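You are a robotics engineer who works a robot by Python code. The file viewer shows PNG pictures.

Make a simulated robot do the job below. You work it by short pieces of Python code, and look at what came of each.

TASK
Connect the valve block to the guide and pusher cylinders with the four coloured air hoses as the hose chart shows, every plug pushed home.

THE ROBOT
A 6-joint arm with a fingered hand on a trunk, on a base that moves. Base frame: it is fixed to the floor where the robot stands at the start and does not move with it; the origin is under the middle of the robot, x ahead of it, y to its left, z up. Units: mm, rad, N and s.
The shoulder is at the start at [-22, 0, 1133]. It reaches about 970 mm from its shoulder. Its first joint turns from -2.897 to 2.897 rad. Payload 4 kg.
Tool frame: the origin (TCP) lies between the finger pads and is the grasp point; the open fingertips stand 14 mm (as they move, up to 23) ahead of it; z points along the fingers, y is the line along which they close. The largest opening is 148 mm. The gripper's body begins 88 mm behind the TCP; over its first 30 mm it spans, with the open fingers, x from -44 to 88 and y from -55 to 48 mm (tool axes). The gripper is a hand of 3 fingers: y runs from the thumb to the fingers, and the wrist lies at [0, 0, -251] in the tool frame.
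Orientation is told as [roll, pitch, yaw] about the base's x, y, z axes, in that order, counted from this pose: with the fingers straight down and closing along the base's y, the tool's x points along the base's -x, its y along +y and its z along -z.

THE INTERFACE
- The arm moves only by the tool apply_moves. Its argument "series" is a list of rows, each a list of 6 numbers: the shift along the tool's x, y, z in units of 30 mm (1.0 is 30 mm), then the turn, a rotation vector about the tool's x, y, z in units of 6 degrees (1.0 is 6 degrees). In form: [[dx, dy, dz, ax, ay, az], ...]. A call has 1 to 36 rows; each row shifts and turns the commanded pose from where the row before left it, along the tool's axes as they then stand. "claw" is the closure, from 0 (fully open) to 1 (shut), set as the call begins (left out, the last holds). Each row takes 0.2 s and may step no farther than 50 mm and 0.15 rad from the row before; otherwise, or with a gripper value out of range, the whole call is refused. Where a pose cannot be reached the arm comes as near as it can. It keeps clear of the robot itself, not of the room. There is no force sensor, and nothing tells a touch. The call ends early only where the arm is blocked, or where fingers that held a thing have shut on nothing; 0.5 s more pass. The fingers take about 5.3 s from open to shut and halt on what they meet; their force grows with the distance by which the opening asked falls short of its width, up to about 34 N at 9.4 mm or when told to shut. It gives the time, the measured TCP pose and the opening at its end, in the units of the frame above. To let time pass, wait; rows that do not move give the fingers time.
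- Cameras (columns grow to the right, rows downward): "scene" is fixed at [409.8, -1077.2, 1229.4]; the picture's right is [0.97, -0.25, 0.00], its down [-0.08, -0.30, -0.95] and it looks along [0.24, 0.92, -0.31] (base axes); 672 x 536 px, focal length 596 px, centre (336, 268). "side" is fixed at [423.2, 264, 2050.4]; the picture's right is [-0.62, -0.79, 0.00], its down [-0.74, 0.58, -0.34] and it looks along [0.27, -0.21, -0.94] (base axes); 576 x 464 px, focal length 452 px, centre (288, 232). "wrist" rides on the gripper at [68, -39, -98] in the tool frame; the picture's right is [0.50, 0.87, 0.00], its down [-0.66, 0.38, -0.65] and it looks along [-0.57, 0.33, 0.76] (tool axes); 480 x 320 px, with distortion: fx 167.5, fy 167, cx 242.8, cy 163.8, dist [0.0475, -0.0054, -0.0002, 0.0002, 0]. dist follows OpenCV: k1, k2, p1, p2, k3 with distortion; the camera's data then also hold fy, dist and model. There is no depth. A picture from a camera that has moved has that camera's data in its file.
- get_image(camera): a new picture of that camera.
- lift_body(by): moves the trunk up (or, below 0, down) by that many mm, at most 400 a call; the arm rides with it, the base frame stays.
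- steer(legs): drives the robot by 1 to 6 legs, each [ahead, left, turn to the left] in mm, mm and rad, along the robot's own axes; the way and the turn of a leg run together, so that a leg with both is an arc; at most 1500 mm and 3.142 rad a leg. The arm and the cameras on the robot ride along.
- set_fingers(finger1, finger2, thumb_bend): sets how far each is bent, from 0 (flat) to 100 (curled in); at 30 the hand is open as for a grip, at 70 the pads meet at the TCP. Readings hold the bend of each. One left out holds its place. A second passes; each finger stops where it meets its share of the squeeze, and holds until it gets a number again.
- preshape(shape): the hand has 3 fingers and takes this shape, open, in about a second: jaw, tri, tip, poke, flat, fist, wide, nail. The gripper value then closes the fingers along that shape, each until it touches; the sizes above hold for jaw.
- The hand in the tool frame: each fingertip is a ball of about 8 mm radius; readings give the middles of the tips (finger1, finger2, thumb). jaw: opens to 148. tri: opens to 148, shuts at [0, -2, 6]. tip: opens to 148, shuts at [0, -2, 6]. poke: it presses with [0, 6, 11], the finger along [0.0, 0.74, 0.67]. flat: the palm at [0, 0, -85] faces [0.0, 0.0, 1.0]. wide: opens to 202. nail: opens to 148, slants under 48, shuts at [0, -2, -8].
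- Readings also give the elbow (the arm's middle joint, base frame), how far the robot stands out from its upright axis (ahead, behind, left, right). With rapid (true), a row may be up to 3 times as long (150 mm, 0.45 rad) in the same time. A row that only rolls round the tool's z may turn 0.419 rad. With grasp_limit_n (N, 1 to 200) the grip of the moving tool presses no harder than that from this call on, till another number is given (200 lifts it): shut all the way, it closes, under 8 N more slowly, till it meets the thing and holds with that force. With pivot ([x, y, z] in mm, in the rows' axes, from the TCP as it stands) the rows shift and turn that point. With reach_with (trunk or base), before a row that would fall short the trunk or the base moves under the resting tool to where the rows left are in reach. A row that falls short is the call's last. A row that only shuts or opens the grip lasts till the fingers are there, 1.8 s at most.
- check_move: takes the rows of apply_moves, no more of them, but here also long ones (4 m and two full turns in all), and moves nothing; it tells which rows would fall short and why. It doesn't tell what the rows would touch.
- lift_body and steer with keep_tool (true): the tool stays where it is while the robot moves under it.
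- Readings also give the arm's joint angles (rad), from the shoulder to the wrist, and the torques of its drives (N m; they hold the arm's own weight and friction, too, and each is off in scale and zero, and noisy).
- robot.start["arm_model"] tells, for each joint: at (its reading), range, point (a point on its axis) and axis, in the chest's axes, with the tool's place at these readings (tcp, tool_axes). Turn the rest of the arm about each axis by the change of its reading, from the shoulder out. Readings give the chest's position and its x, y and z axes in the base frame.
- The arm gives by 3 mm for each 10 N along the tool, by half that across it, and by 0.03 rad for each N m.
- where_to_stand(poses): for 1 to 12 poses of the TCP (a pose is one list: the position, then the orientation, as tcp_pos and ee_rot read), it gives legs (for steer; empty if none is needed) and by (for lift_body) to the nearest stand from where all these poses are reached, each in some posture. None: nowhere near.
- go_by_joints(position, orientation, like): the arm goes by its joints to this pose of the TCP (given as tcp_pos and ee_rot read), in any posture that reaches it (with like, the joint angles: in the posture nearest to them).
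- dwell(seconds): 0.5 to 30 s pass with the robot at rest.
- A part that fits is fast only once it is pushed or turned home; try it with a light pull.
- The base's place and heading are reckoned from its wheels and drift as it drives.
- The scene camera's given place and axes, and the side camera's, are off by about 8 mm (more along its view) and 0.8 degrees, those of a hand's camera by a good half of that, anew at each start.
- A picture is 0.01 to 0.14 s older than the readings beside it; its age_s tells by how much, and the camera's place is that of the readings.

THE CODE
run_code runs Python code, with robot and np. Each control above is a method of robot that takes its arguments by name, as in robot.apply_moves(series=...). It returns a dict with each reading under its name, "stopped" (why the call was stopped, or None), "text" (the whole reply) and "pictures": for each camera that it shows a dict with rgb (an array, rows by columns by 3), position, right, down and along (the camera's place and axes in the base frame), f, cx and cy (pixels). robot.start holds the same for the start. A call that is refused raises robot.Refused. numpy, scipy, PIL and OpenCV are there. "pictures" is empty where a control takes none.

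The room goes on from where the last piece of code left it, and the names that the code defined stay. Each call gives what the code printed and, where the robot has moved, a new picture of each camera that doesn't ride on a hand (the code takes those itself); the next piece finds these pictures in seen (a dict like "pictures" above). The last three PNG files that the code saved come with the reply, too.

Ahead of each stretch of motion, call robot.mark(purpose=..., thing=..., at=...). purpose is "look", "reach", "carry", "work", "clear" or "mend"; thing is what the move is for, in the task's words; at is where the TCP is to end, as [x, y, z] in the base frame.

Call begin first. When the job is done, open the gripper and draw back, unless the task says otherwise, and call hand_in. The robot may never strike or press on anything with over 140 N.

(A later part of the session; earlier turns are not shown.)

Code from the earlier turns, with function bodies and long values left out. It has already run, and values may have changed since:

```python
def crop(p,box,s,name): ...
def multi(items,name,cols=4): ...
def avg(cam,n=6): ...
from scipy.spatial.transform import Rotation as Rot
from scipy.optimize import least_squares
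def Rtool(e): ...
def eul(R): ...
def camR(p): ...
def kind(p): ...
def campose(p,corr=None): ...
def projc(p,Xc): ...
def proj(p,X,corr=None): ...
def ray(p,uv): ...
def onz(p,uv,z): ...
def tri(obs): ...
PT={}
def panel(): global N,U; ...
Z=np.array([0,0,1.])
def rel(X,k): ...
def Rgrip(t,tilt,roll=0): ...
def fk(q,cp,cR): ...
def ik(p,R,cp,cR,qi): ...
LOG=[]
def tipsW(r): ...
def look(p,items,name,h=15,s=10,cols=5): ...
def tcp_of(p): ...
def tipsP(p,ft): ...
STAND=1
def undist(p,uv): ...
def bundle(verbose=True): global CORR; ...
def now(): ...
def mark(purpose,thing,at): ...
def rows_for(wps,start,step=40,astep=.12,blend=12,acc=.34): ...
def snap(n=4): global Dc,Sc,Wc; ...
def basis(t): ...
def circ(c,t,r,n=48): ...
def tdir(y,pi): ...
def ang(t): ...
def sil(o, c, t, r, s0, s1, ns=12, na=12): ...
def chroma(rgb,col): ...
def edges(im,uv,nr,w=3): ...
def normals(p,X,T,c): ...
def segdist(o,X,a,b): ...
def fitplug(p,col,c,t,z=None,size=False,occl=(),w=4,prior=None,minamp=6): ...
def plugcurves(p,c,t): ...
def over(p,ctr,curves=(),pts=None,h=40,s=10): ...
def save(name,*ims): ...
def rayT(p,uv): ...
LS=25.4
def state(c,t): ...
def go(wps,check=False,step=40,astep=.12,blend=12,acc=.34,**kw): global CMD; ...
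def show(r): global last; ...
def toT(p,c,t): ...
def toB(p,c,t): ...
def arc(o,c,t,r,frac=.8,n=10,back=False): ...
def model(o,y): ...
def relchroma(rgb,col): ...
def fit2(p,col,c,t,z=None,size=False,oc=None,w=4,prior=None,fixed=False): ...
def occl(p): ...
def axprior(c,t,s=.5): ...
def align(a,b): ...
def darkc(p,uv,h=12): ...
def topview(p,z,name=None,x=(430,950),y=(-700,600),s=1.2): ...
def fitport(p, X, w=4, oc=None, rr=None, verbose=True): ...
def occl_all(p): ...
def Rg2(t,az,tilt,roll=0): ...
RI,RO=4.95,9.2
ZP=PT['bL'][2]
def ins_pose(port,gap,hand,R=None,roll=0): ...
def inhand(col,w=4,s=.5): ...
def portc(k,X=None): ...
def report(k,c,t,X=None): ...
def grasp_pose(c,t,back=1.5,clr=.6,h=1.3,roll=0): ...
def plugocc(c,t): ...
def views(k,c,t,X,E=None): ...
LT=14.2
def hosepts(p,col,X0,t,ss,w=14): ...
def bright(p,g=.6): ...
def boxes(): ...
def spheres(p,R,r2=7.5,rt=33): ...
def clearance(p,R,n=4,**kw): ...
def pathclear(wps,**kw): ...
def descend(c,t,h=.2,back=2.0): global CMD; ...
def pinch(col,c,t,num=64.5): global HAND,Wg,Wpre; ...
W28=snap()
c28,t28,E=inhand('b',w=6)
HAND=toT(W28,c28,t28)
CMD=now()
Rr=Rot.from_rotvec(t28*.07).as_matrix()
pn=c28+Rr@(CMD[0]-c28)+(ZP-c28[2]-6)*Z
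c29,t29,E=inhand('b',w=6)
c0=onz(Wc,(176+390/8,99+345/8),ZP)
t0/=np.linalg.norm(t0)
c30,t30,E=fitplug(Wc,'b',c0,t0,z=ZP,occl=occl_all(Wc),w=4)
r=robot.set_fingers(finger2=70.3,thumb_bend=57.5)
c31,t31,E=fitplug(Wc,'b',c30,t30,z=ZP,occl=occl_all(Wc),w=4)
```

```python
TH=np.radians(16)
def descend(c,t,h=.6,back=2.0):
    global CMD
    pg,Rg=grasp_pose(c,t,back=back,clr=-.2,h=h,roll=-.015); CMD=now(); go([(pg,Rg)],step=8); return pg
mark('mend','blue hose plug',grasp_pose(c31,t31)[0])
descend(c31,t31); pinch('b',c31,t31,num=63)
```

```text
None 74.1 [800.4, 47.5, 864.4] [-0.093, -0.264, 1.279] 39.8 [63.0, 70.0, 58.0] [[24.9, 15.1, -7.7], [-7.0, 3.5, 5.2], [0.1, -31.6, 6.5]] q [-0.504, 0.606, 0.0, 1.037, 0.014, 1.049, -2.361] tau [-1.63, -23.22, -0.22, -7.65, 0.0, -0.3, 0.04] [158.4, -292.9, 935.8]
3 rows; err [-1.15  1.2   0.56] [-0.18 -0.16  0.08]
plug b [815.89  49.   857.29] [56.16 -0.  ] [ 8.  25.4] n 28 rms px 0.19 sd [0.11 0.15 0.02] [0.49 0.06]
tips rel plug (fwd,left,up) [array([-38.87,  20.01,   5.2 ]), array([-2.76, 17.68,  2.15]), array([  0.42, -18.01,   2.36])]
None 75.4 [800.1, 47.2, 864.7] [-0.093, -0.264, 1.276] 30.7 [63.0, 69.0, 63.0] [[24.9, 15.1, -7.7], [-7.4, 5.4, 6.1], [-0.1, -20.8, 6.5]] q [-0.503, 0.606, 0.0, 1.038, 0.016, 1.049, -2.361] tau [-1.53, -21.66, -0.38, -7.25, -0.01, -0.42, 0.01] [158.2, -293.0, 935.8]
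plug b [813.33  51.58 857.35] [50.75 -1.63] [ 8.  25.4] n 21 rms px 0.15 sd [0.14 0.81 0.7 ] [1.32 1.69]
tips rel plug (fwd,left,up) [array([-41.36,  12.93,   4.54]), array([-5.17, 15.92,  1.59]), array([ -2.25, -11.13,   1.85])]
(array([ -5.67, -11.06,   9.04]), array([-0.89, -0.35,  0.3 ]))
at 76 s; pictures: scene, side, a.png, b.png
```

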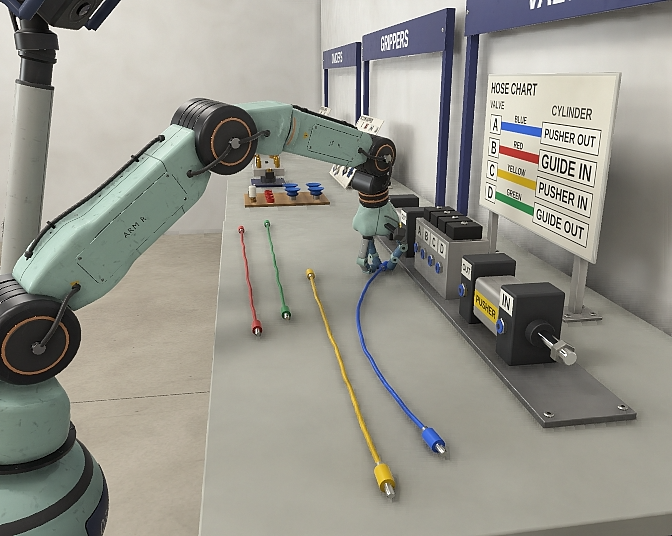

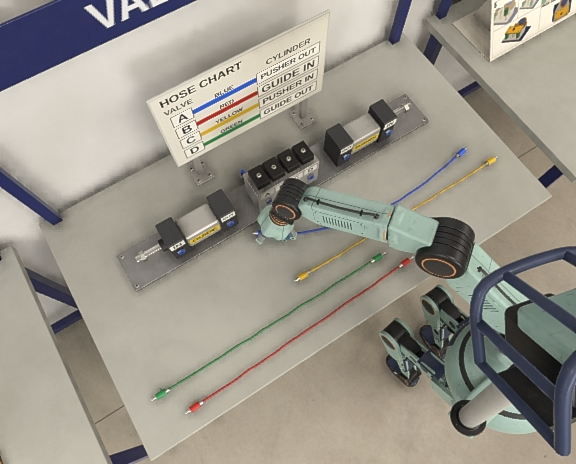

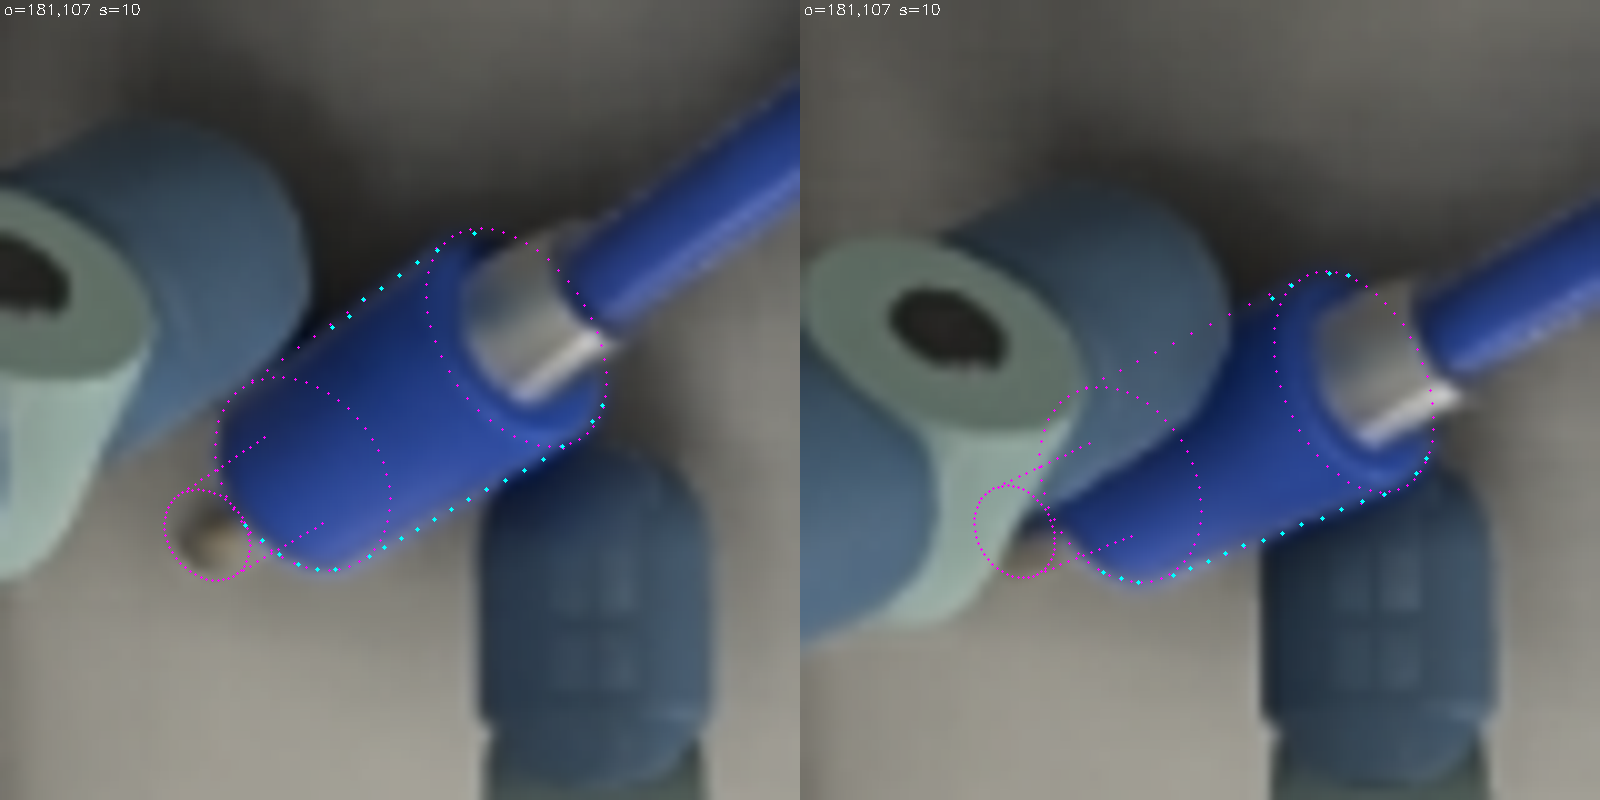

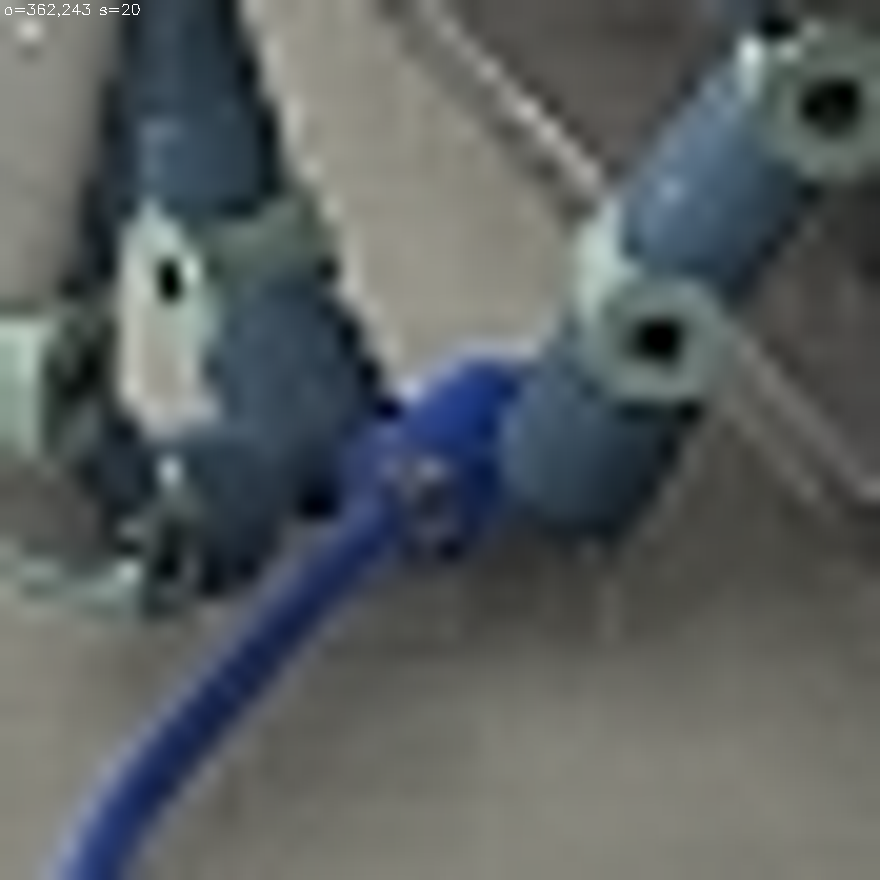

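```python
pi_,Ri=ins_pose(PT['A'],5,HAND)
mark('carry','blue hose plug',pi_)
CMD=now(); pm=pi_-16*N; pm[2]=CMD[0][2]+18
go([(CMD[0]+6*Z,CMD[1]),(pm,Ri)],step=16,astep=.1,blend=3)
W32=snap(); c32,t32,E=inhand('b',w=6)
save('a.png',over(Wg,toB(Wg,*HAND)[0],h=40,s=10),over(Wc,toB(Wc,*HAND)[0],plugcurves(Wc,c32,t32),E,h=40,s=10)); save('b.png',over(Sc,c32,plugcurves(Sc,c32,t32),h=25,s=16))
```

```text
None 78.7 [798.7, 4.6, 882.0] [-0.113, -0.284, 0.297] 34.2 [63.0, 70.0, 62.0] [[24.9, 15.1, -7.7], [-6.7, 1.0, 5.9], [-0.4, -24.8, 7.0]] q [-0.564, 0.532, 0.0, 1.138, -0.342, 1.052, -1.178] tau [-1.89, -21.76, -0.34, -7.88, -0.29, -0.28, 0.03] [158.5, -293.0, 935.8]
13 rows; err [ 0.81 -0.98 -0.71] [ 0.11  0.18 -0.04]
plug b [811.09  -6.58 874.48] [0.01 2.38] [ 8.  25.4] n 16 rms px 0.18 sd [0.71 0.39 0.72] [1.03 1.92]
tips rel plug (fwd,left,up) [array([-40.01,  18.98,   6.75]), array([-3.39, 14.04,  2.61]), array([ -2.07, -12.51,   2.58])]
in hand (array([ -5.25, -13.11,   9.69]), array([-0.93, -0.27,  0.26]))
at 79 s; pictures: scene, side, a.png, b.png
```

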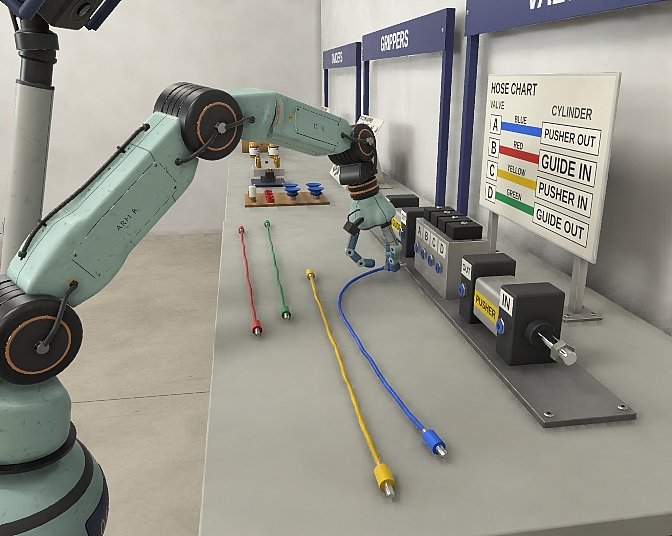

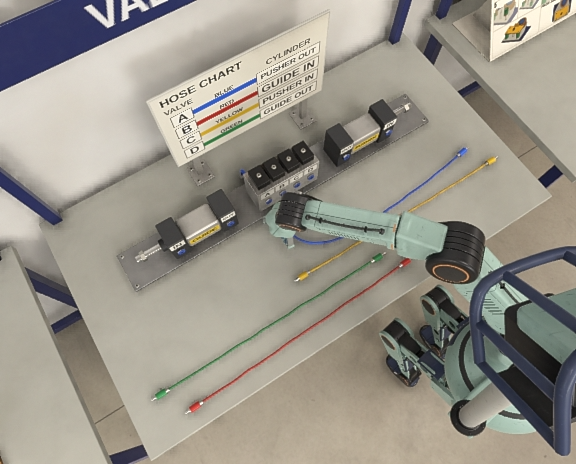

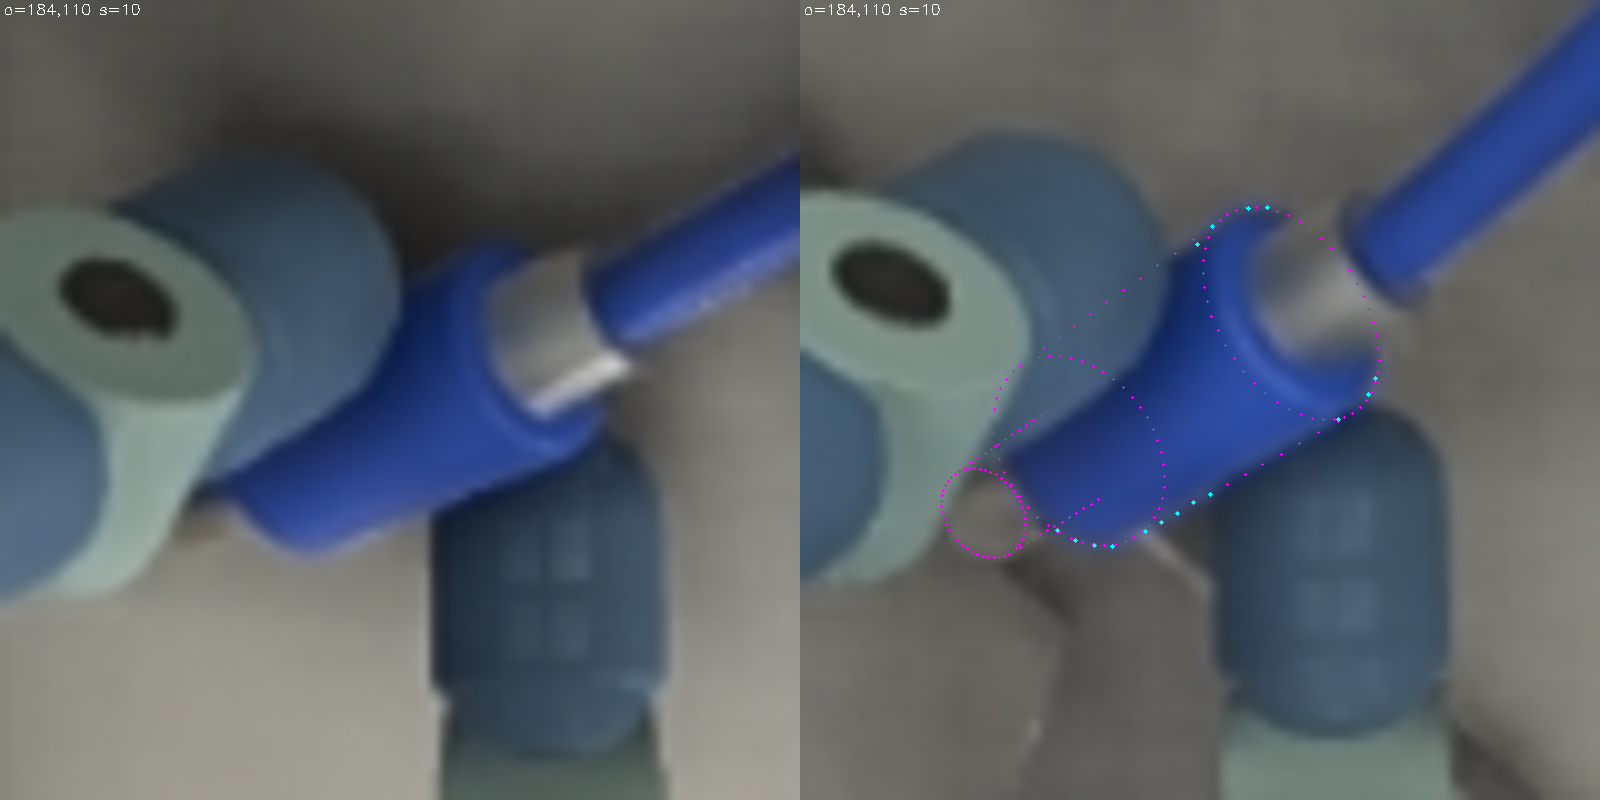

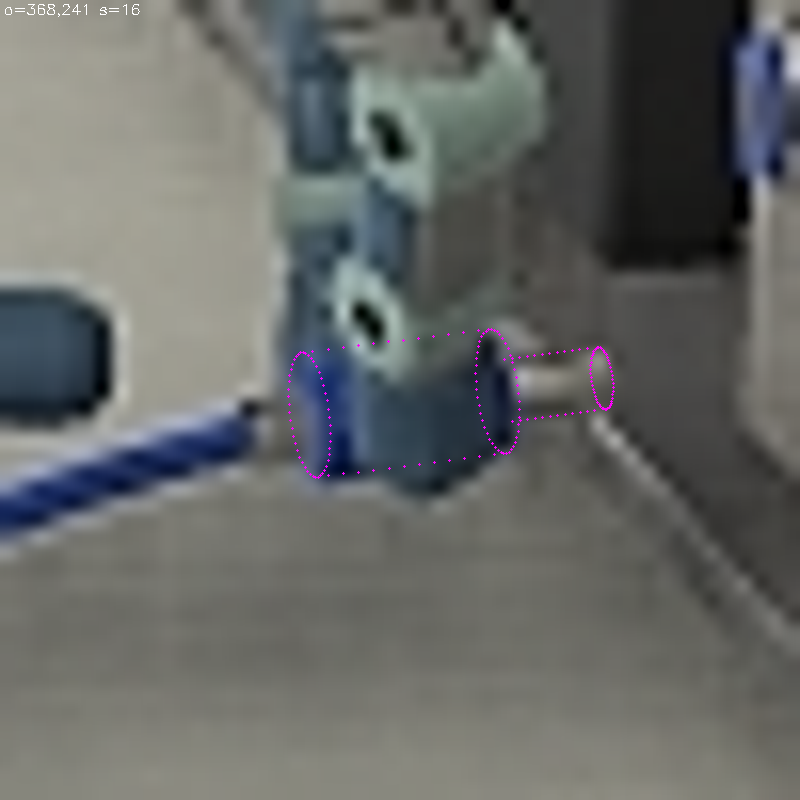

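```python
def fitports(p,keys,oc,w=4,x0=(0,0,0)):
    im=chroma(p['rgb'],'b'); o,_=campose(p); x=np.array(x0,float); n=32; B=np.array([N,U,Z]); H,W=im.shape
    Q0=np.vstack([np.r_[circ(PT[k],N,RI,n),circ(PT[k],N,RO,n)] for k in keys]); C=np.repeat([PT[k] for k in keys],2*n,0); inner=np.tile(np.arange(2*n)<n,len(keys)); kid=np.repeat(np.arange(len(keys)),2*n)
    for it in range(5):
        Q=Q0+x@B; c=C+x@B; uv,nr=normals(p,Q,np.cross(N,Q-c),c); ww=w if it<2 else 1.3
        d=np.zeros(len(Q));amp=d.copy(); d[inner],amp[inner]=edges(-im,uv[inner],nr[inner],ww); d[~inner],amp[~inner]=edges(im,uv[~inner],nr[~inner],ww)
        v=o-c; v/=np.linalg.norm(v,axis=1)[:,None]
        ok=(amp>8)&(inner|(np.sum((Q-c)*v,1)/RO<0))&(uv[:,0]>4)&(uv[:,0]<W-4)&(uv[:,1]>4)&(uv[:,1]<H-4)
        for a,b,r in oc: ok&=segdist(o,Q,a,b)>r
        E=uv+nr*d[:,None]; sg=np.where(kid==0,.25,.5)
        s=least_squares(lambda y:np.r_[(np.sum((proj(p,Q0+y@B)-E)*nr,1)/sg)[ok],y/[1.,3,3]],x,loss='soft_l1'); x=s.x
    print('ports shift (in,left,up)',x,'sd',np.sqrt(np.diag(np.linalg.inv(s.jac.T@s.jac))),'n',[int(ok[kid==i].sum()) for i in range(len(keys))],'rms',round(np.sqrt(np.mean((s.fun[:-3]*sg[ok])**2)),2))
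    return PT[keys[0]]+x@B,E[ok&(kid==0)]
def plugocc(c,t): return [(c-t*LS/2,c+t*(LS/2-3),9.5),(c,c+t*(LS/2+LT-1),5.6)]
HAND=toT(W32,c32,t32)
pi_,Ri=ins_pose(PT['A']+.8*Z-.3*U,6,HAND)
Rr=Rot.from_rotvec(U*np.radians(1.8)).as_matrix(); cc_=pi_+Ri@HAND[0]; pi_,Ri=cc_+Rr@(pi_-cc_),Rr@Ri
mark('carry','blue hose plug',pi_)
CMD=now(); go([(pi_-8*N,Ri),(pi_,Ri)],step=14,astep=.1,blend=3)
def measure(col,keys,s=.5):
    global HAND,cN,tN,XN
    snap(); cN,tN,E=inhand(col,w=5,s=s)
    XN,E2=fitports(Wc,keys,occl_all(Wc)+plugocc(cN,tN))
    report(keys[0],cN,tN,XN); views(keys[0],cN,tN,XN,np.r_[E,E2]); assert len(E)>7,'plug lost'
    HAND=toT(Wc,cN,tN); return Wc
W33=measure('b',['A','B','C'])
```

```text
None 80.2 [815.1, 9.8, 920.8] [-0.067, -0.224, 0.198] 34.8 [63.0, 71.0, 62.0] [[24.9, 15.1, -7.7], [-5.6, -1.1, 4.9], [-0.4, -24.8, 7.0]] q [-0.548, 0.632, 0.0, 0.822, -0.262, 1.311, -1.189] tau [-1.64, -23.64, -0.31, -7.69, -0.22, -0.28, 0.0] [158.5, -292.9, 935.8]
6 rows; err [-0.55  2.28  1.47] [-0.28 -0.06  0.18]
plug b [824.36  -3.   913.15] [-5.32 -1.71] [ 8.  25.4] n 0 rms px nan sd [ 1.09  9.96 10.  ] [17.19 17.19]
tips rel plug (fwd,left,up) [array([-40.01,  18.82,   7.2 ]), array([-4.11, 11.65,  3.8 ]), array([ -2.07, -12.57,   2.29])]
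in hand (array([ -5.25, -13.11,   9.69]), array([-0.93, -0.27,  0.26]))
ports shift (in,left,up) [-1.    0.83  0.27] sd [0.16 0.06 0.13] n [3, 48, 48] rms 0.26
tip rel port (in,left,up) [-5.72  1.13  1.26] yaw,pitch off [ 0.15 -1.71]
Traceback (most recent call last):
  File "code54", line 27, in <module>
    W33=measure('b',['A','B','C'])
  File "code54", line 25, in measure
    report(keys[0],cN,tN,XN); views(keys[0],cN,tN,XN,np.r_[E,E2]); assert len(E)>7,'plug lost'
                                                                          ^^^^^^^^
AssertionError: plug lost
at 84 s; pictures: scene, side, a.png, b.png
```

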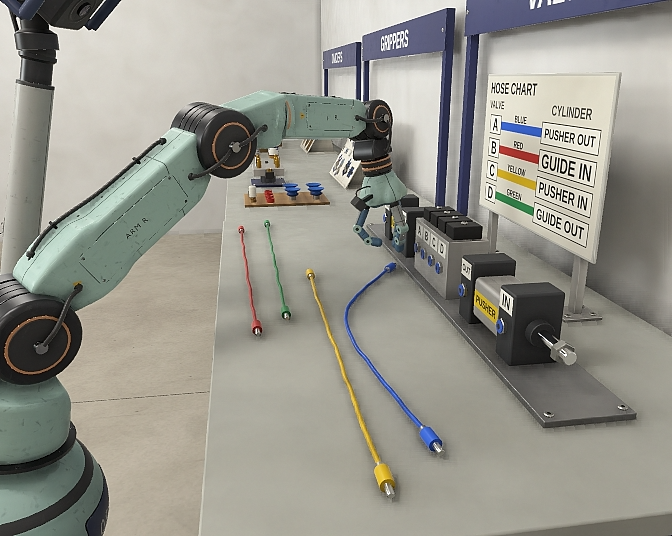

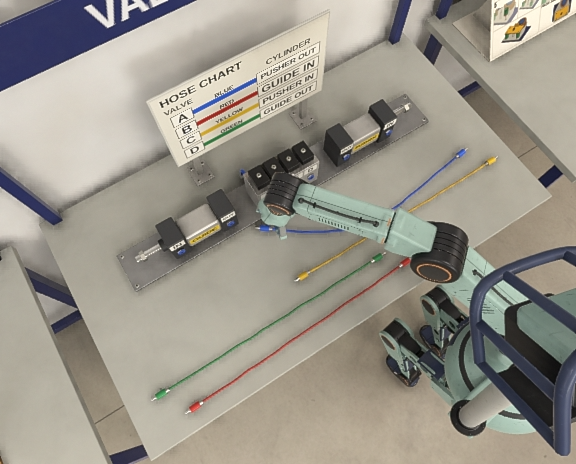

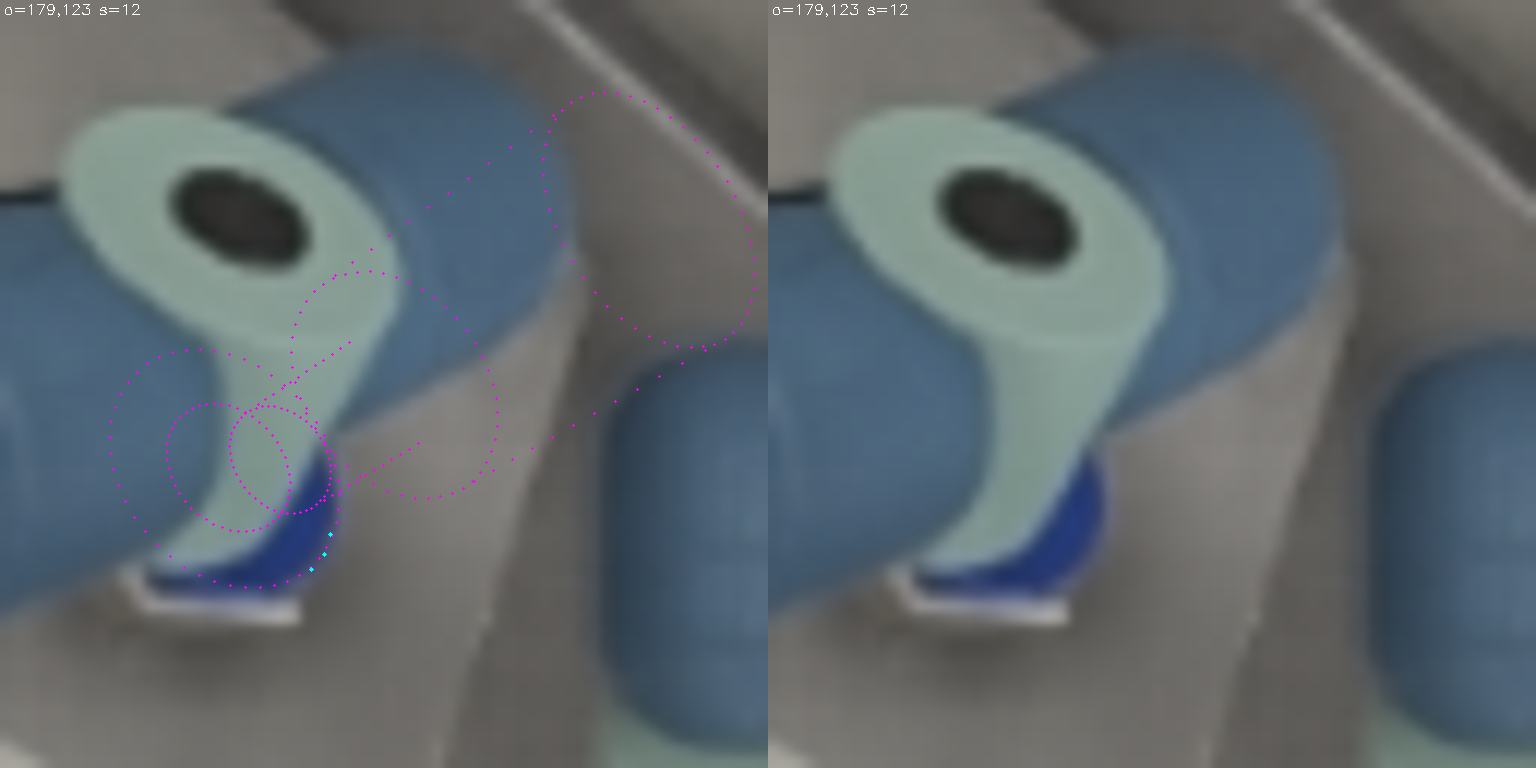

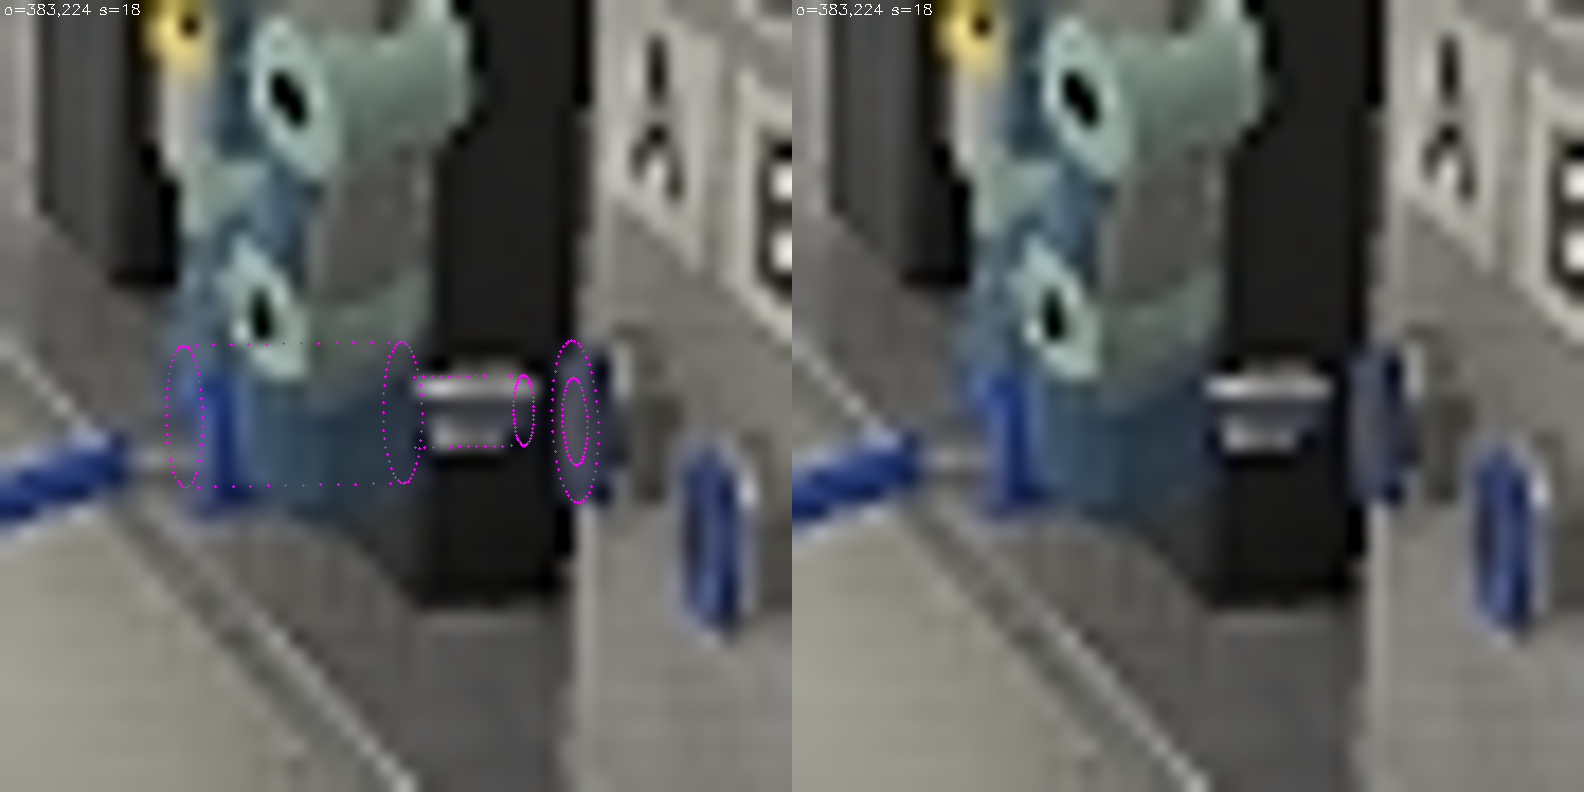

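```python
def snap(n=2):
    global Wc,Sc,Dc
    Wc=avg('wrist',1);Sc=avg('scene',1);Wc['stand']=STAND; Wc['ft']=last['fingertips']; return Wc
snap(); Dc=avg('side',1)
c0=onz(Sc,(390.5,267.5),ZP); cb,tb,E=fitplug(Sc,'b',c0,tdir(.7,0),z=ZP,w=2)
pg,Rg=grasp_pose(cb,tb); print(pg,clearance(pg,Rg),clearance(pg+18*Z,Rg))
save('a.png',over(Sc,cb,plugcurves(Sc,cb,tb),h=20,s=16),over(Dc,cb,plugcurves(Dc,cb,tb),h=20,s=16),over(Wc,cb,plugcurves(Wc,cb,tb),h=40,s=8))
for l in LOG[-22:]: print(l['time_s'],l['grip_width'],l['bend'],l['fingertips'][1:],round(np.linalg.norm(np.subtract(*l['fingertips'][1:])),1))
```

```text
plug b [819.97  37.16 857.29] [48.75  0.  ] [ 8.  25.4] n 40 rms px 0.21 sd [0.42 0.62 0.02] [1.4  0.06]
[806.15  38.39 863.02] [(-2.5, 'Tpip', 'A'), (6.4, 'Ttip', 'plate'), (7.3, 'Tpip', 'valve'), (13.3, 'Tdip', 'plate')] [(-1.0, 'Tpip', 'A'), (7.3, 'Tpip', 'valve'), (12.6, 'Tdip', 'A'), (15.6, 'Ttip', 'plate')]
43.8 40.6 [63.0, 70.0, 56.0] [[-6.0, 4.0, 5.5], [0.1, -32.5, 6.0]] 37.0
46.7 40.7 [63.0, 70.0, 56.0] [[-6.0, 4.0, 5.5], [0.3, -34.2, 5.2]] 38.7
48.0 40.7 [63.0, 70.0, 56.0] [[-6.0, 4.0, 5.5], [0.3, -34.2, 5.2]] 38.7
49.4 30.4 [63.0, 69.0, 62.0] [[-9.0, 4.4, 6.3], [0.1, -20.6, 5.0]] 26.6
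50.8 34.0 [63.0, 71.0, 59.0] [[-7.0, 1.7, 5.3], [-0.1, -25.0, 4.7]] 27.6
54.2 34.0 [63.0, 71.0, 59.0] [[-6.2, 0.8, 5.8], [-0.1, -25.0, 4.7]] 26.5
56.0 34.0 [63.0, 71.0, 59.0] [[-6.2, 0.8, 5.8], [-0.1, -25.0, 4.7]] 26.5
57.4 30.0 [63.0, 70.0, 60.0] [[-6.1, 4.1, 6.6], [-0.2, -20.5, 3.3]] 25.5
58.3 39.4 [63.0, 70.0, 57.0] [[-6.1, 4.1, 6.6], [0.3, -32.0, 5.7]] 36.7
61.5 39.4 [63.0, 70.0, 57.0] [[-6.1, 4.1, 6.6], [0.3, -32.0, 5.7]] 36.7
63.0 39.5 [63.0, 70.0, 57.0] [[-6.1, 4.1, 6.6], [0.3, -32.0, 5.7]] 36.7
64.1 32.7 [63.0, 70.0, 64.0] [[-6.1, 4.1, 6.6], [0.3, -23.4, 7.7]] 28.3
65.6 32.6 [63.0, 70.0, 64.0] [[-6.1, 4.1, 6.6], [-0.3, -23.2, 8.2]] 28.0
66.5 26.6 [63.0, 67.0, 64.0] [[-9.7, 7.5, 7.9], [0.3, -17.4, 4.1]] 27.1
68.7 31.1 [63.0, 71.0, 64.0] [[-5.3, 5.2, 3.9], [0.0, -21.6, 6.7]] 27.5
71.2 34.9 [63.0, 72.0, 62.0] [[-6.5, -0.3, 3.8], [0.4, -25.9, 7.1]] 26.7
72.1 39.2 [63.0, 72.0, 58.0] [[-6.5, -0.3, 3.8], [-0.6, -31.1, 6.4]] 31.5
73.0 39.8 [63.0, 70.0, 58.0] [[-7.0, 3.1, 5.9], [0.1, -31.6, 6.5]] 35.4
74.1 39.8 [63.0, 70.0, 58.0] [[-7.0, 3.5, 5.2], [0.1, -31.6, 6.5]] 35.8
75.4 30.7 [63.0, 69.0, 63.0] [[-7.4, 5.4, 6.1], [-0.1, -20.8, 6.5]] 27.2
78.7 34.2 [63.0, 70.0, 62.0] [[-6.7, 1.0, 5.9], [-0.4, -24.8, 7.0]] 26.6
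80.2 34.8 [63.0, 71.0, 62.0] [[-5.6, -1.1, 4.9], [-0.4, -24.8, 7.0]] 24.4
at 84 s; pictures: a.png
```

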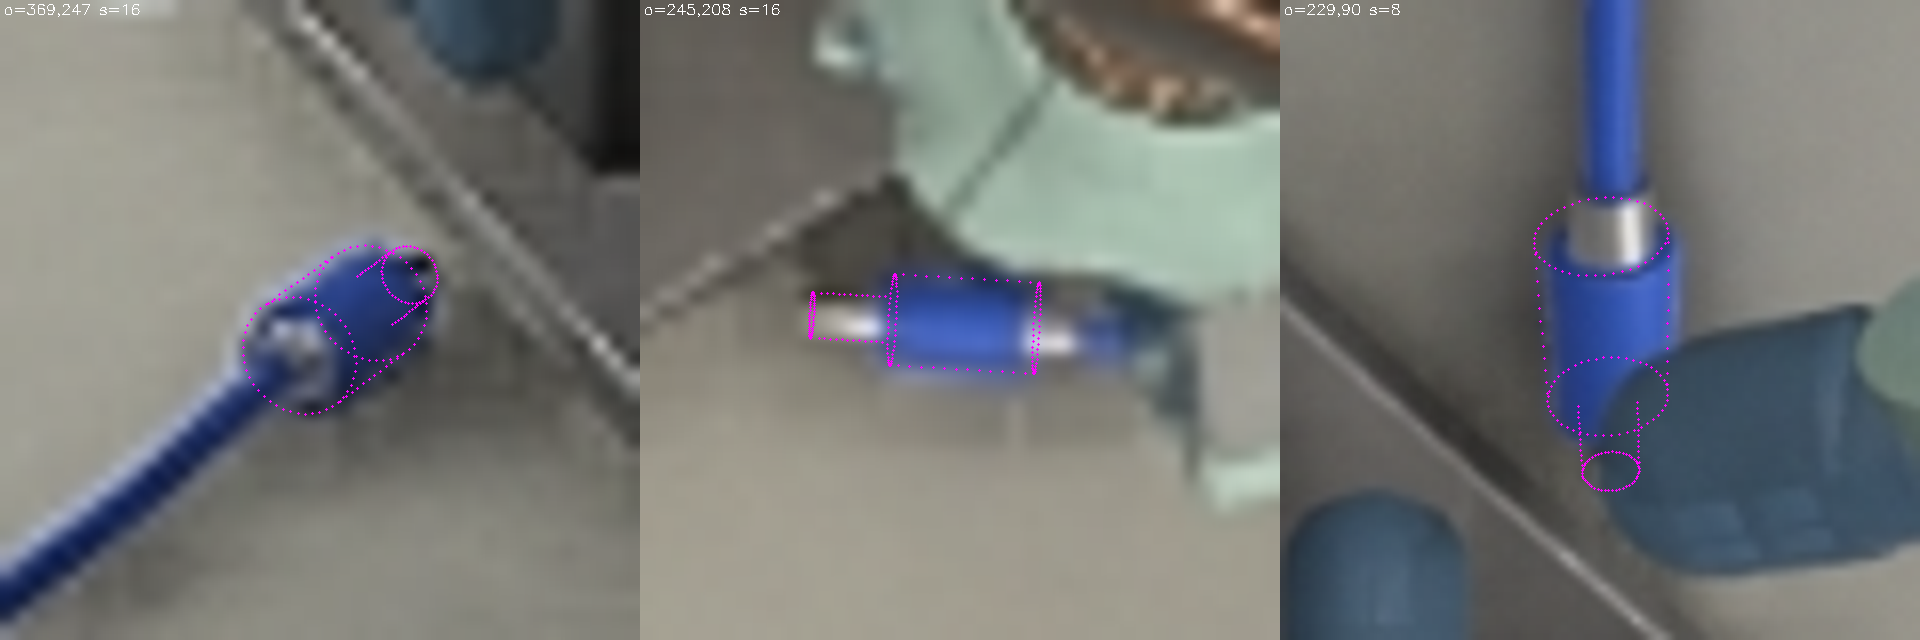

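```python
cb,tb,E=fitplug(Wc,'b',cb+[0,1.5,0],tdir(np.radians(50),0),z=ZP,occl=occl_all(Wc)+[(*[tcp_of(Wc)[0]+tcp_of(Wc)[1]@v for v in([25,14.5,-8.5],[43,25,-14])],10)],w=3)
def spheres(p,R,r2=7.5,rt=29):
    out=[]
    for nm,az,r,d0,p0 in(('F2',150,r2,(20,.667),(34,.727)),('T',270,rt,(14.5,.82),(36.5,.655))):
        e=np.array([np.cos(np.radians(az)),np.sin(np.radians(az)),0])
        out+=[(nm+'tip',e*r+[0,0,6],8.5),(nm+'dip',e*(d0[0]+d0[1]*r)+[0,0,-6.1-.25*r],10.5),(nm+'pip',e*(p0[0]+p0[1]*r)+[0,0,-36.4-.21*r],11.5),(nm+'base',e*38+[0,0,-85],13)]
    e=np.array([.866,.5,0]); out+=[('F1tip',e*29+[0,0,-9],8.5),('F1dip',e*50+[0,0,-14],10),('F1pip',e*62+[0,0,-45],11),('cam',np.array([71,-41,-102.]),20)]
    return [(n,p+R@c,r) for n,c,r in out]
pg,Rg=grasp_pose(cb,tb,back=2,clr=.5,h=.6,roll=-.015); print(pg,clearance(pg,Rg))
CMD=now(); wps=[(CMD[0]-12*N+8*U,CMD[1]),(pg+15*Z-2*N,Rg)]; print(pathclear(wps)); assert pathclear(wps)[0]>1.5
mark('mend','blue hose plug',pg)
r=robot.set_fingers(finger2=70.3,thumb_bend=59); show(r)
go(wps,astep=.1,step=25,blend=6,grasp_limit_n=8)
W34=snap(); c34,t34,E=fitplug(Wc,'b',cb,tb,z=ZP,size=True,occl=occl_all(Wc),w=6); state(c34,t34)
save('a.png',over(Wc,c34,plugcurves(Wc,c34,t34),E,h=50,s=8),over(Sc,cb+15*Z+10*N,h=28,s=14))
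```

```text
plug b [820.09  38.9  857.29] [47.3  0. ] [ 8.  25.4] n 26 rms px 0.12 sd [0.18 0.21 0.02] [0.58 0.06]
[805.99  40.09 862.4 ] [(1.0, 'Tpip', 'A'), (10.6, 'Tpip', 'valve'), (10.6, 'Ttip', 'plate'), (13.8, 'Tdip', 'plate')]
(3.1, 'Tpip', 'A')
None 85.2 [814.8, 9.6, 920.7] [-0.068, -0.223, 0.196] 36.9 [63.0, 70.0, 59.0] [[24.9, 15.1, -7.7], [-7.4, 4.0, 6.0], [-0.3, -29.4, 5.6]] q [-0.548, 0.632, 0.0, 0.824, -0.262, 1.311, -1.189] tau [-1.73, -23.61, -0.36, -7.92, -0.18, -0.17, 0.0] [158.5, -293.0, 935.8]
None 87.9 [804.3, 38.6, 875.9] [-0.088, -0.261, 1.113] 36.9 [63.0, 70.0, 59.0] [[24.9, 15.1, -7.7], [-7.4, 4.0, 6.0], [-0.3, -29.4, 5.6]] q [-0.504, 0.586, 0.0, 1.035, -0.031, 1.058, -2.182] tau [-1.28, -23.1, -0.19, -7.81, 0.13, -0.37, -0.02] [158.4, -293.0, 935.8]
12 rows; err [ 0.61 -2.47 -1.02] [-0.07  0.24 -0.27]
plug b [821.45  38.77 857.29] [47.19 -0.  ] [ 7.92 26.34] n 30 rms px 0.18 sd [0.12 0.12 0.02] [0.53 0.06]
tips rel plug (fwd,left,up) [array([-41.26,  19.44,  18.76]), array([-4.72, 17.52, 14.88]), array([ -2.63, -16.53,  16.35])]
at 88 s; pictures: scene, side, a.png
```

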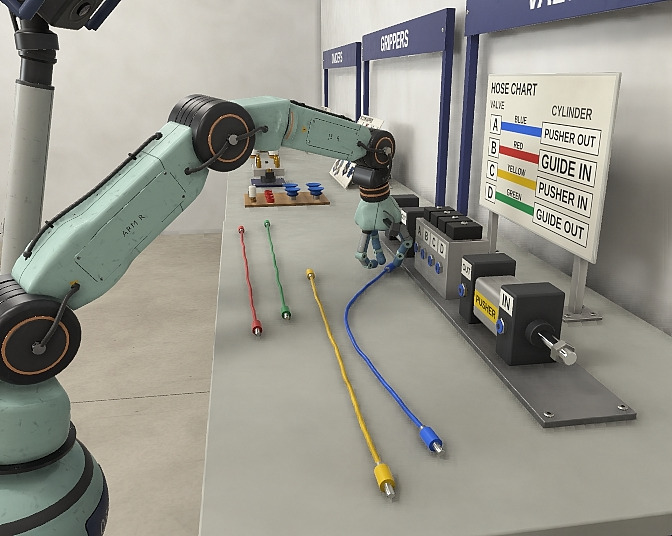

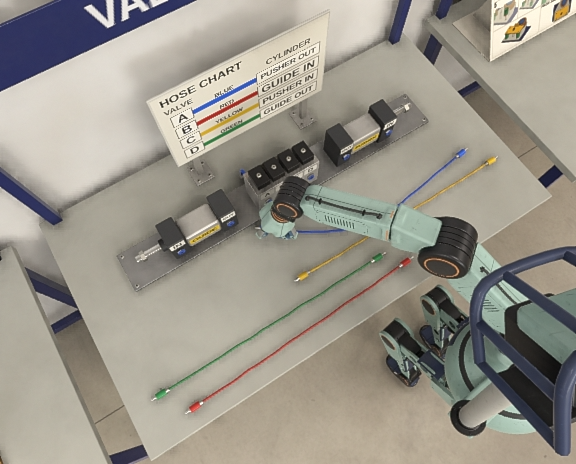

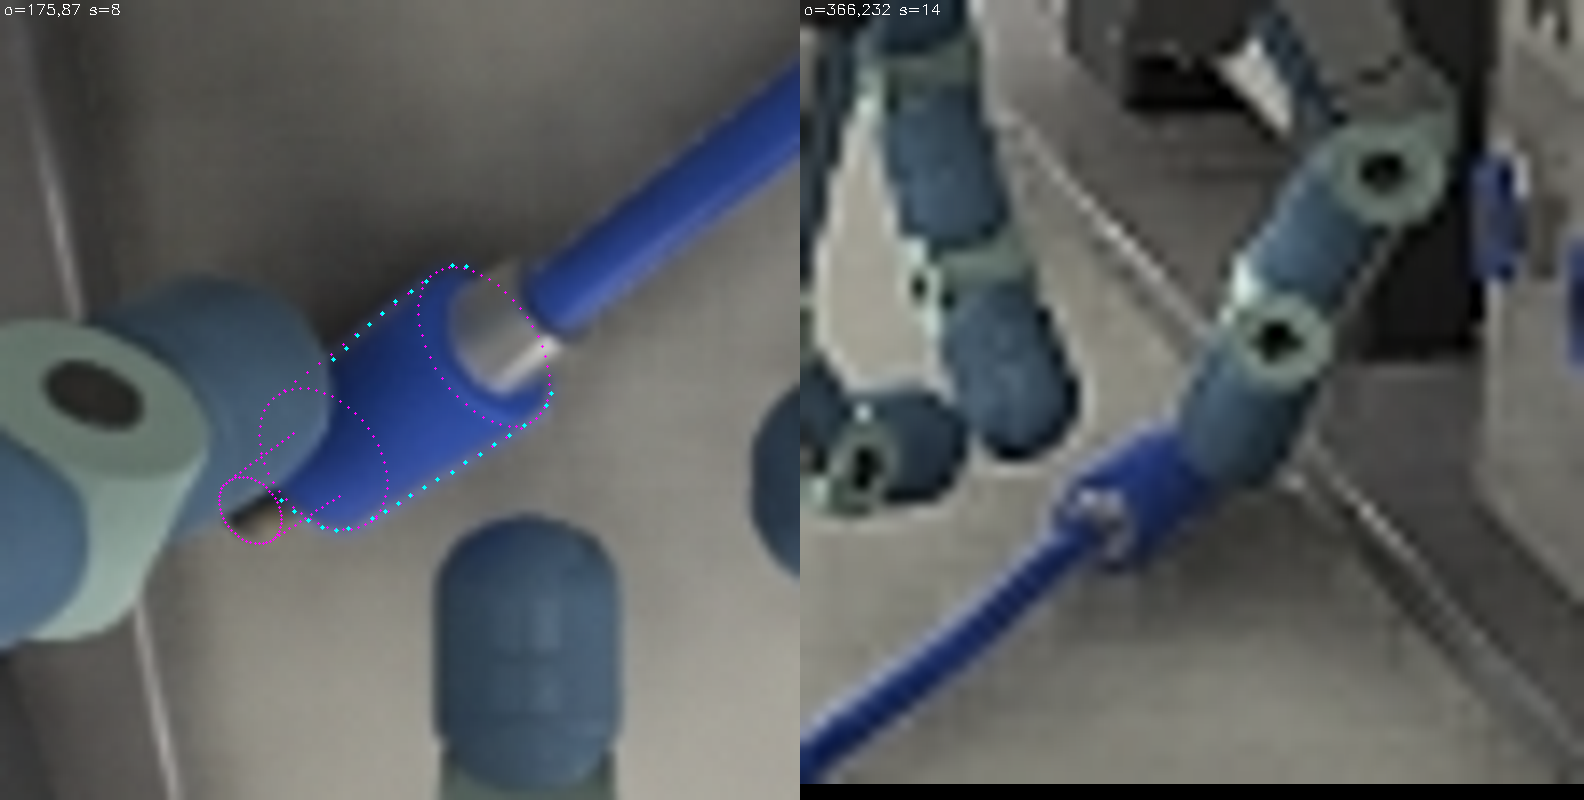

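```python
def descend(c,t,h=.4,back=2.0,clr=.3):
    global CMD
    pg,Rg=grasp_pose(c,t,back=back,clr=clr,h=h,roll=-.01); CMD=now(); go([(pg,Rg)],step=8); return pg
descend(c34,t34); pinch('b',c34,t34,num=63)
```

```text
None 89.2 [807.5, 40.3, 863.8] [-0.083, -0.273, 1.12] 36.9 [63.0, 70.0, 59.0] [[24.9, 15.1, -7.7], [-7.4, 4.0, 6.0], [-0.3, -29.4, 5.6]] q [-0.499, 0.604, 0.0, 1.038, -0.016, 1.031, -2.199] tau [-1.32, -21.52, -0.35, -7.11, -0.18, -0.15, 0.05] [158.3, -293.0, 935.8]
4 rows; err [0.37 0.36 0.66] [ 0.29 -0.01  0.3 ]
plug b [820.52  37.47 857.29] [46.48 -0.01] [ 8.  25.4] n 30 rms px 0.25 sd [0.12 0.13 0.02] [0.54 0.06]
tips rel plug (fwd,left,up) [array([-36.  ,  18.17,   5.03]), array([ 0.61, 17.03,  1.42]), array([  3.38, -16.98,   2.7 ])]
Traceback (most recent call last):
  File "code57", line 5, in <module>
    descend(c34,t34); pinch('b',c34,t34,num=63)
                      ~~~~~^^^^^^^^^^^^^^^^^^^^
  File "code46", line 11, in pinch
    assert f2[2]<2.2 and abs(f2[0]+2.5)<2.5 and f2[1]<19.5
           ^^^^^^^^^^^^^^^^^^^^^^^^^^^^^^^^^^^^^^^^^^^^^^^
AssertionError
at 89 s; pictures: scene, side, a.png
```

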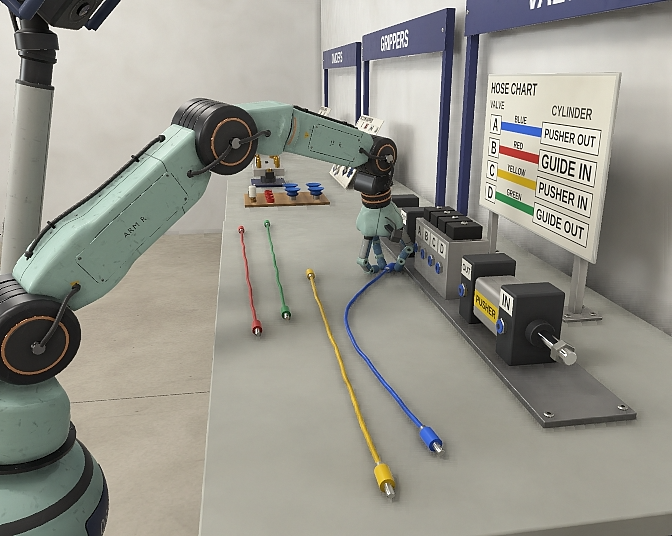

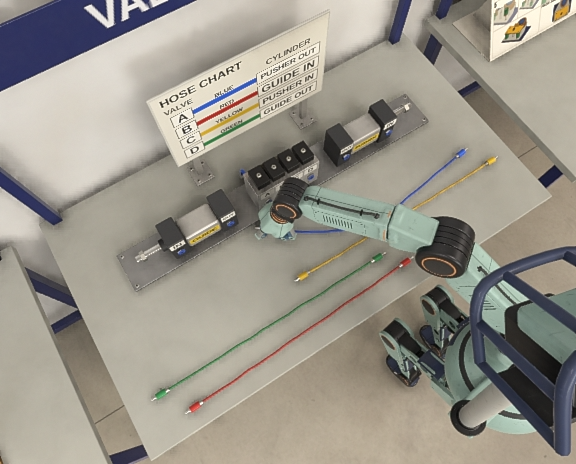

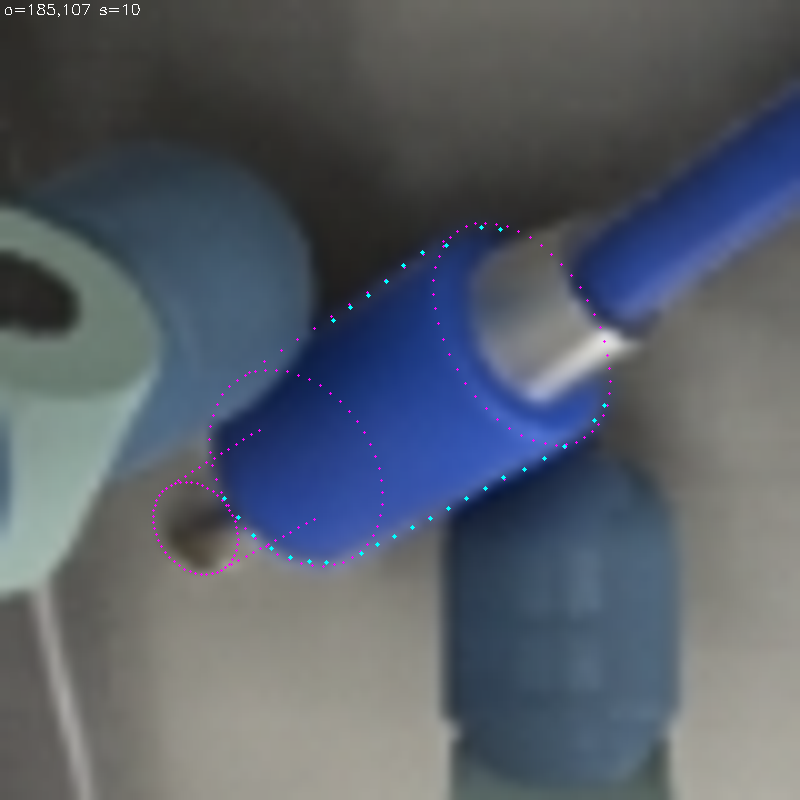

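```python
def pinch(col,c,t,num=63):
    global HAND,Wpre,Wg
    Wpre=snap(); c1,t1,E=fitplug(Wc,col,c,t,z=ZP,occl=occl_all(Wc),w=4); state(c1,t1)
    t_,a_,b_=basis(t1); f2=np.array([t_,a_,b_])@(tipsP(Wc,Wc['ft'])[1]-c1)
    save('a.png',over(Wpre,c1,plugcurves(Wpre,c1,t1),E,h=40,s=10))
    assert f2[2]<2.3 and -6<f2[0]<1.2 and f2[1]<19.5
    r=robot.set_fingers(thumb_bend=num); show(r)
    Wg=snap(); c2,t2,E2=fitplug(Wc,col,c1+(f2[1]-15.5)*a_,t1,occl=occl_all(Wc),w=5,prior=axprior(c1,t1)); state(c2,t2)
    HAND=toT(Wc,c2,t2); print(HAND)
    save('a.png',over(Wpre,c1,plugcurves(Wpre,c1,t1),E,h=40,s=10),over(Wc,c1,plugcurves(Wc,c2,t2),E2,h=40,s=10)); save('b.png',over(Sc,c2,h=22,s=20))
    return np.linalg.norm(np.subtract(*r['fingertips'][1:]))
d=pinch('b',c34,t34,num=63); print(d); assert d<28.2
pi_,Ri=ins_pose(PT['A'],5,HAND)
mark('carry','blue hose plug',pi_)
CMD=now(); pm=pi_-16*N; pm[2]=CMD[0][2]+18
go([(CMD[0]+6*Z-4*N,CMD[1]),(pm,Ri)],step=16,astep=.1,blend=3)
W35=snap(); c35,t35,E=inhand('b',w=6)
save('b.png',over(Wg,toB(Wg,*HAND)[0],h=40,s=10),over(Wc,toB(Wc,*HAND)[0],plugcurves(Wc,c35,t35),E,h=40,s=10)); save('c.png',over(Sc,c35,plugcurves(Sc,c35,t35),h=25,s=16))
```

```text
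plug b [820.55  37.54 857.29] [46.23 -0.01] [ 8.  25.4] n 30 rms px 0.24 sd [0.12 0.13 0.02] [0.53 0.06]
tips rel plug (fwd,left,up) [array([-36.15,  17.99,   5.03]), array([ 0.46, 17.  ,  1.42]), array([  3.39, -16.99,   2.7 ])]
None 90.5 [807.3, 39.7, 865.4] [-0.084, -0.273, 1.12] 29.9 [63.0, 69.0, 63.0] [[24.9, 15.1, -7.7], [-7.7, 6.1, 6.9], [0.2, -20.0, 5.6]] q [-0.499, 0.604, 0.0, 1.04, -0.017, 1.03, -2.199] tau [-1.57, -20.74, -0.18, -6.5, 0.19, -0.07, -0.02] [158.2, -293.2, 935.8]
plug b [817.43  40.72 856.53] [41.06  1.2 ] [ 8.  25.4] n 20 rms px 0.1 sd [0.14 0.47 0.43] [1.3  1.65]
tips rel plug (fwd,left,up) [array([-37.77,   9.91,   7.58]), array([-1.58, 14.32,  2.31]), array([  0.76, -12.85,   3.58])]
(array([-3.1 , -7.56,  9.18]), array([-0.89, -0.37,  0.26]))
27.3003662979089
None 93.4 [801.4, 5.6, 881.0] [-0.102, -0.239, 0.309] 30.6 [63.0, 68.0, 62.0] [[24.9, 15.1, -7.7], [-8.8, 4.5, 8.3], [0.1, -20.1, 4.5]] q [-0.553, 0.565, 0.0, 1.066, -0.3, 1.119, -1.232] tau [-1.98, -22.83, -0.32, -8.28, -0.2, -0.15, 0.04] [158.5, -293.0, 935.8]
11 rows; err [-1.39  1.57 -1.3 ] [-0.12  0.15 -0.02]
plug b [807.44   7.43 850.56] [ 14.47 -64.55] [ 8.  25.4] n 12 rms px 0.82 sd [3.02 2.9  4.6 ] [30.99 14.01]
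tips rel plug (fwd,left,up) [array([-41.56,  13.07, -17.21]), array([-19.91,   3.06,  13.37]), array([-27.31, -21.58,   7.27])]
in hand (array([ 0.4 ,  3.99, 30.65]), array([-0.2 ,  0.08,  0.98]))
at 95 s; pictures: scene, side, a.png, b.png, c.png
```

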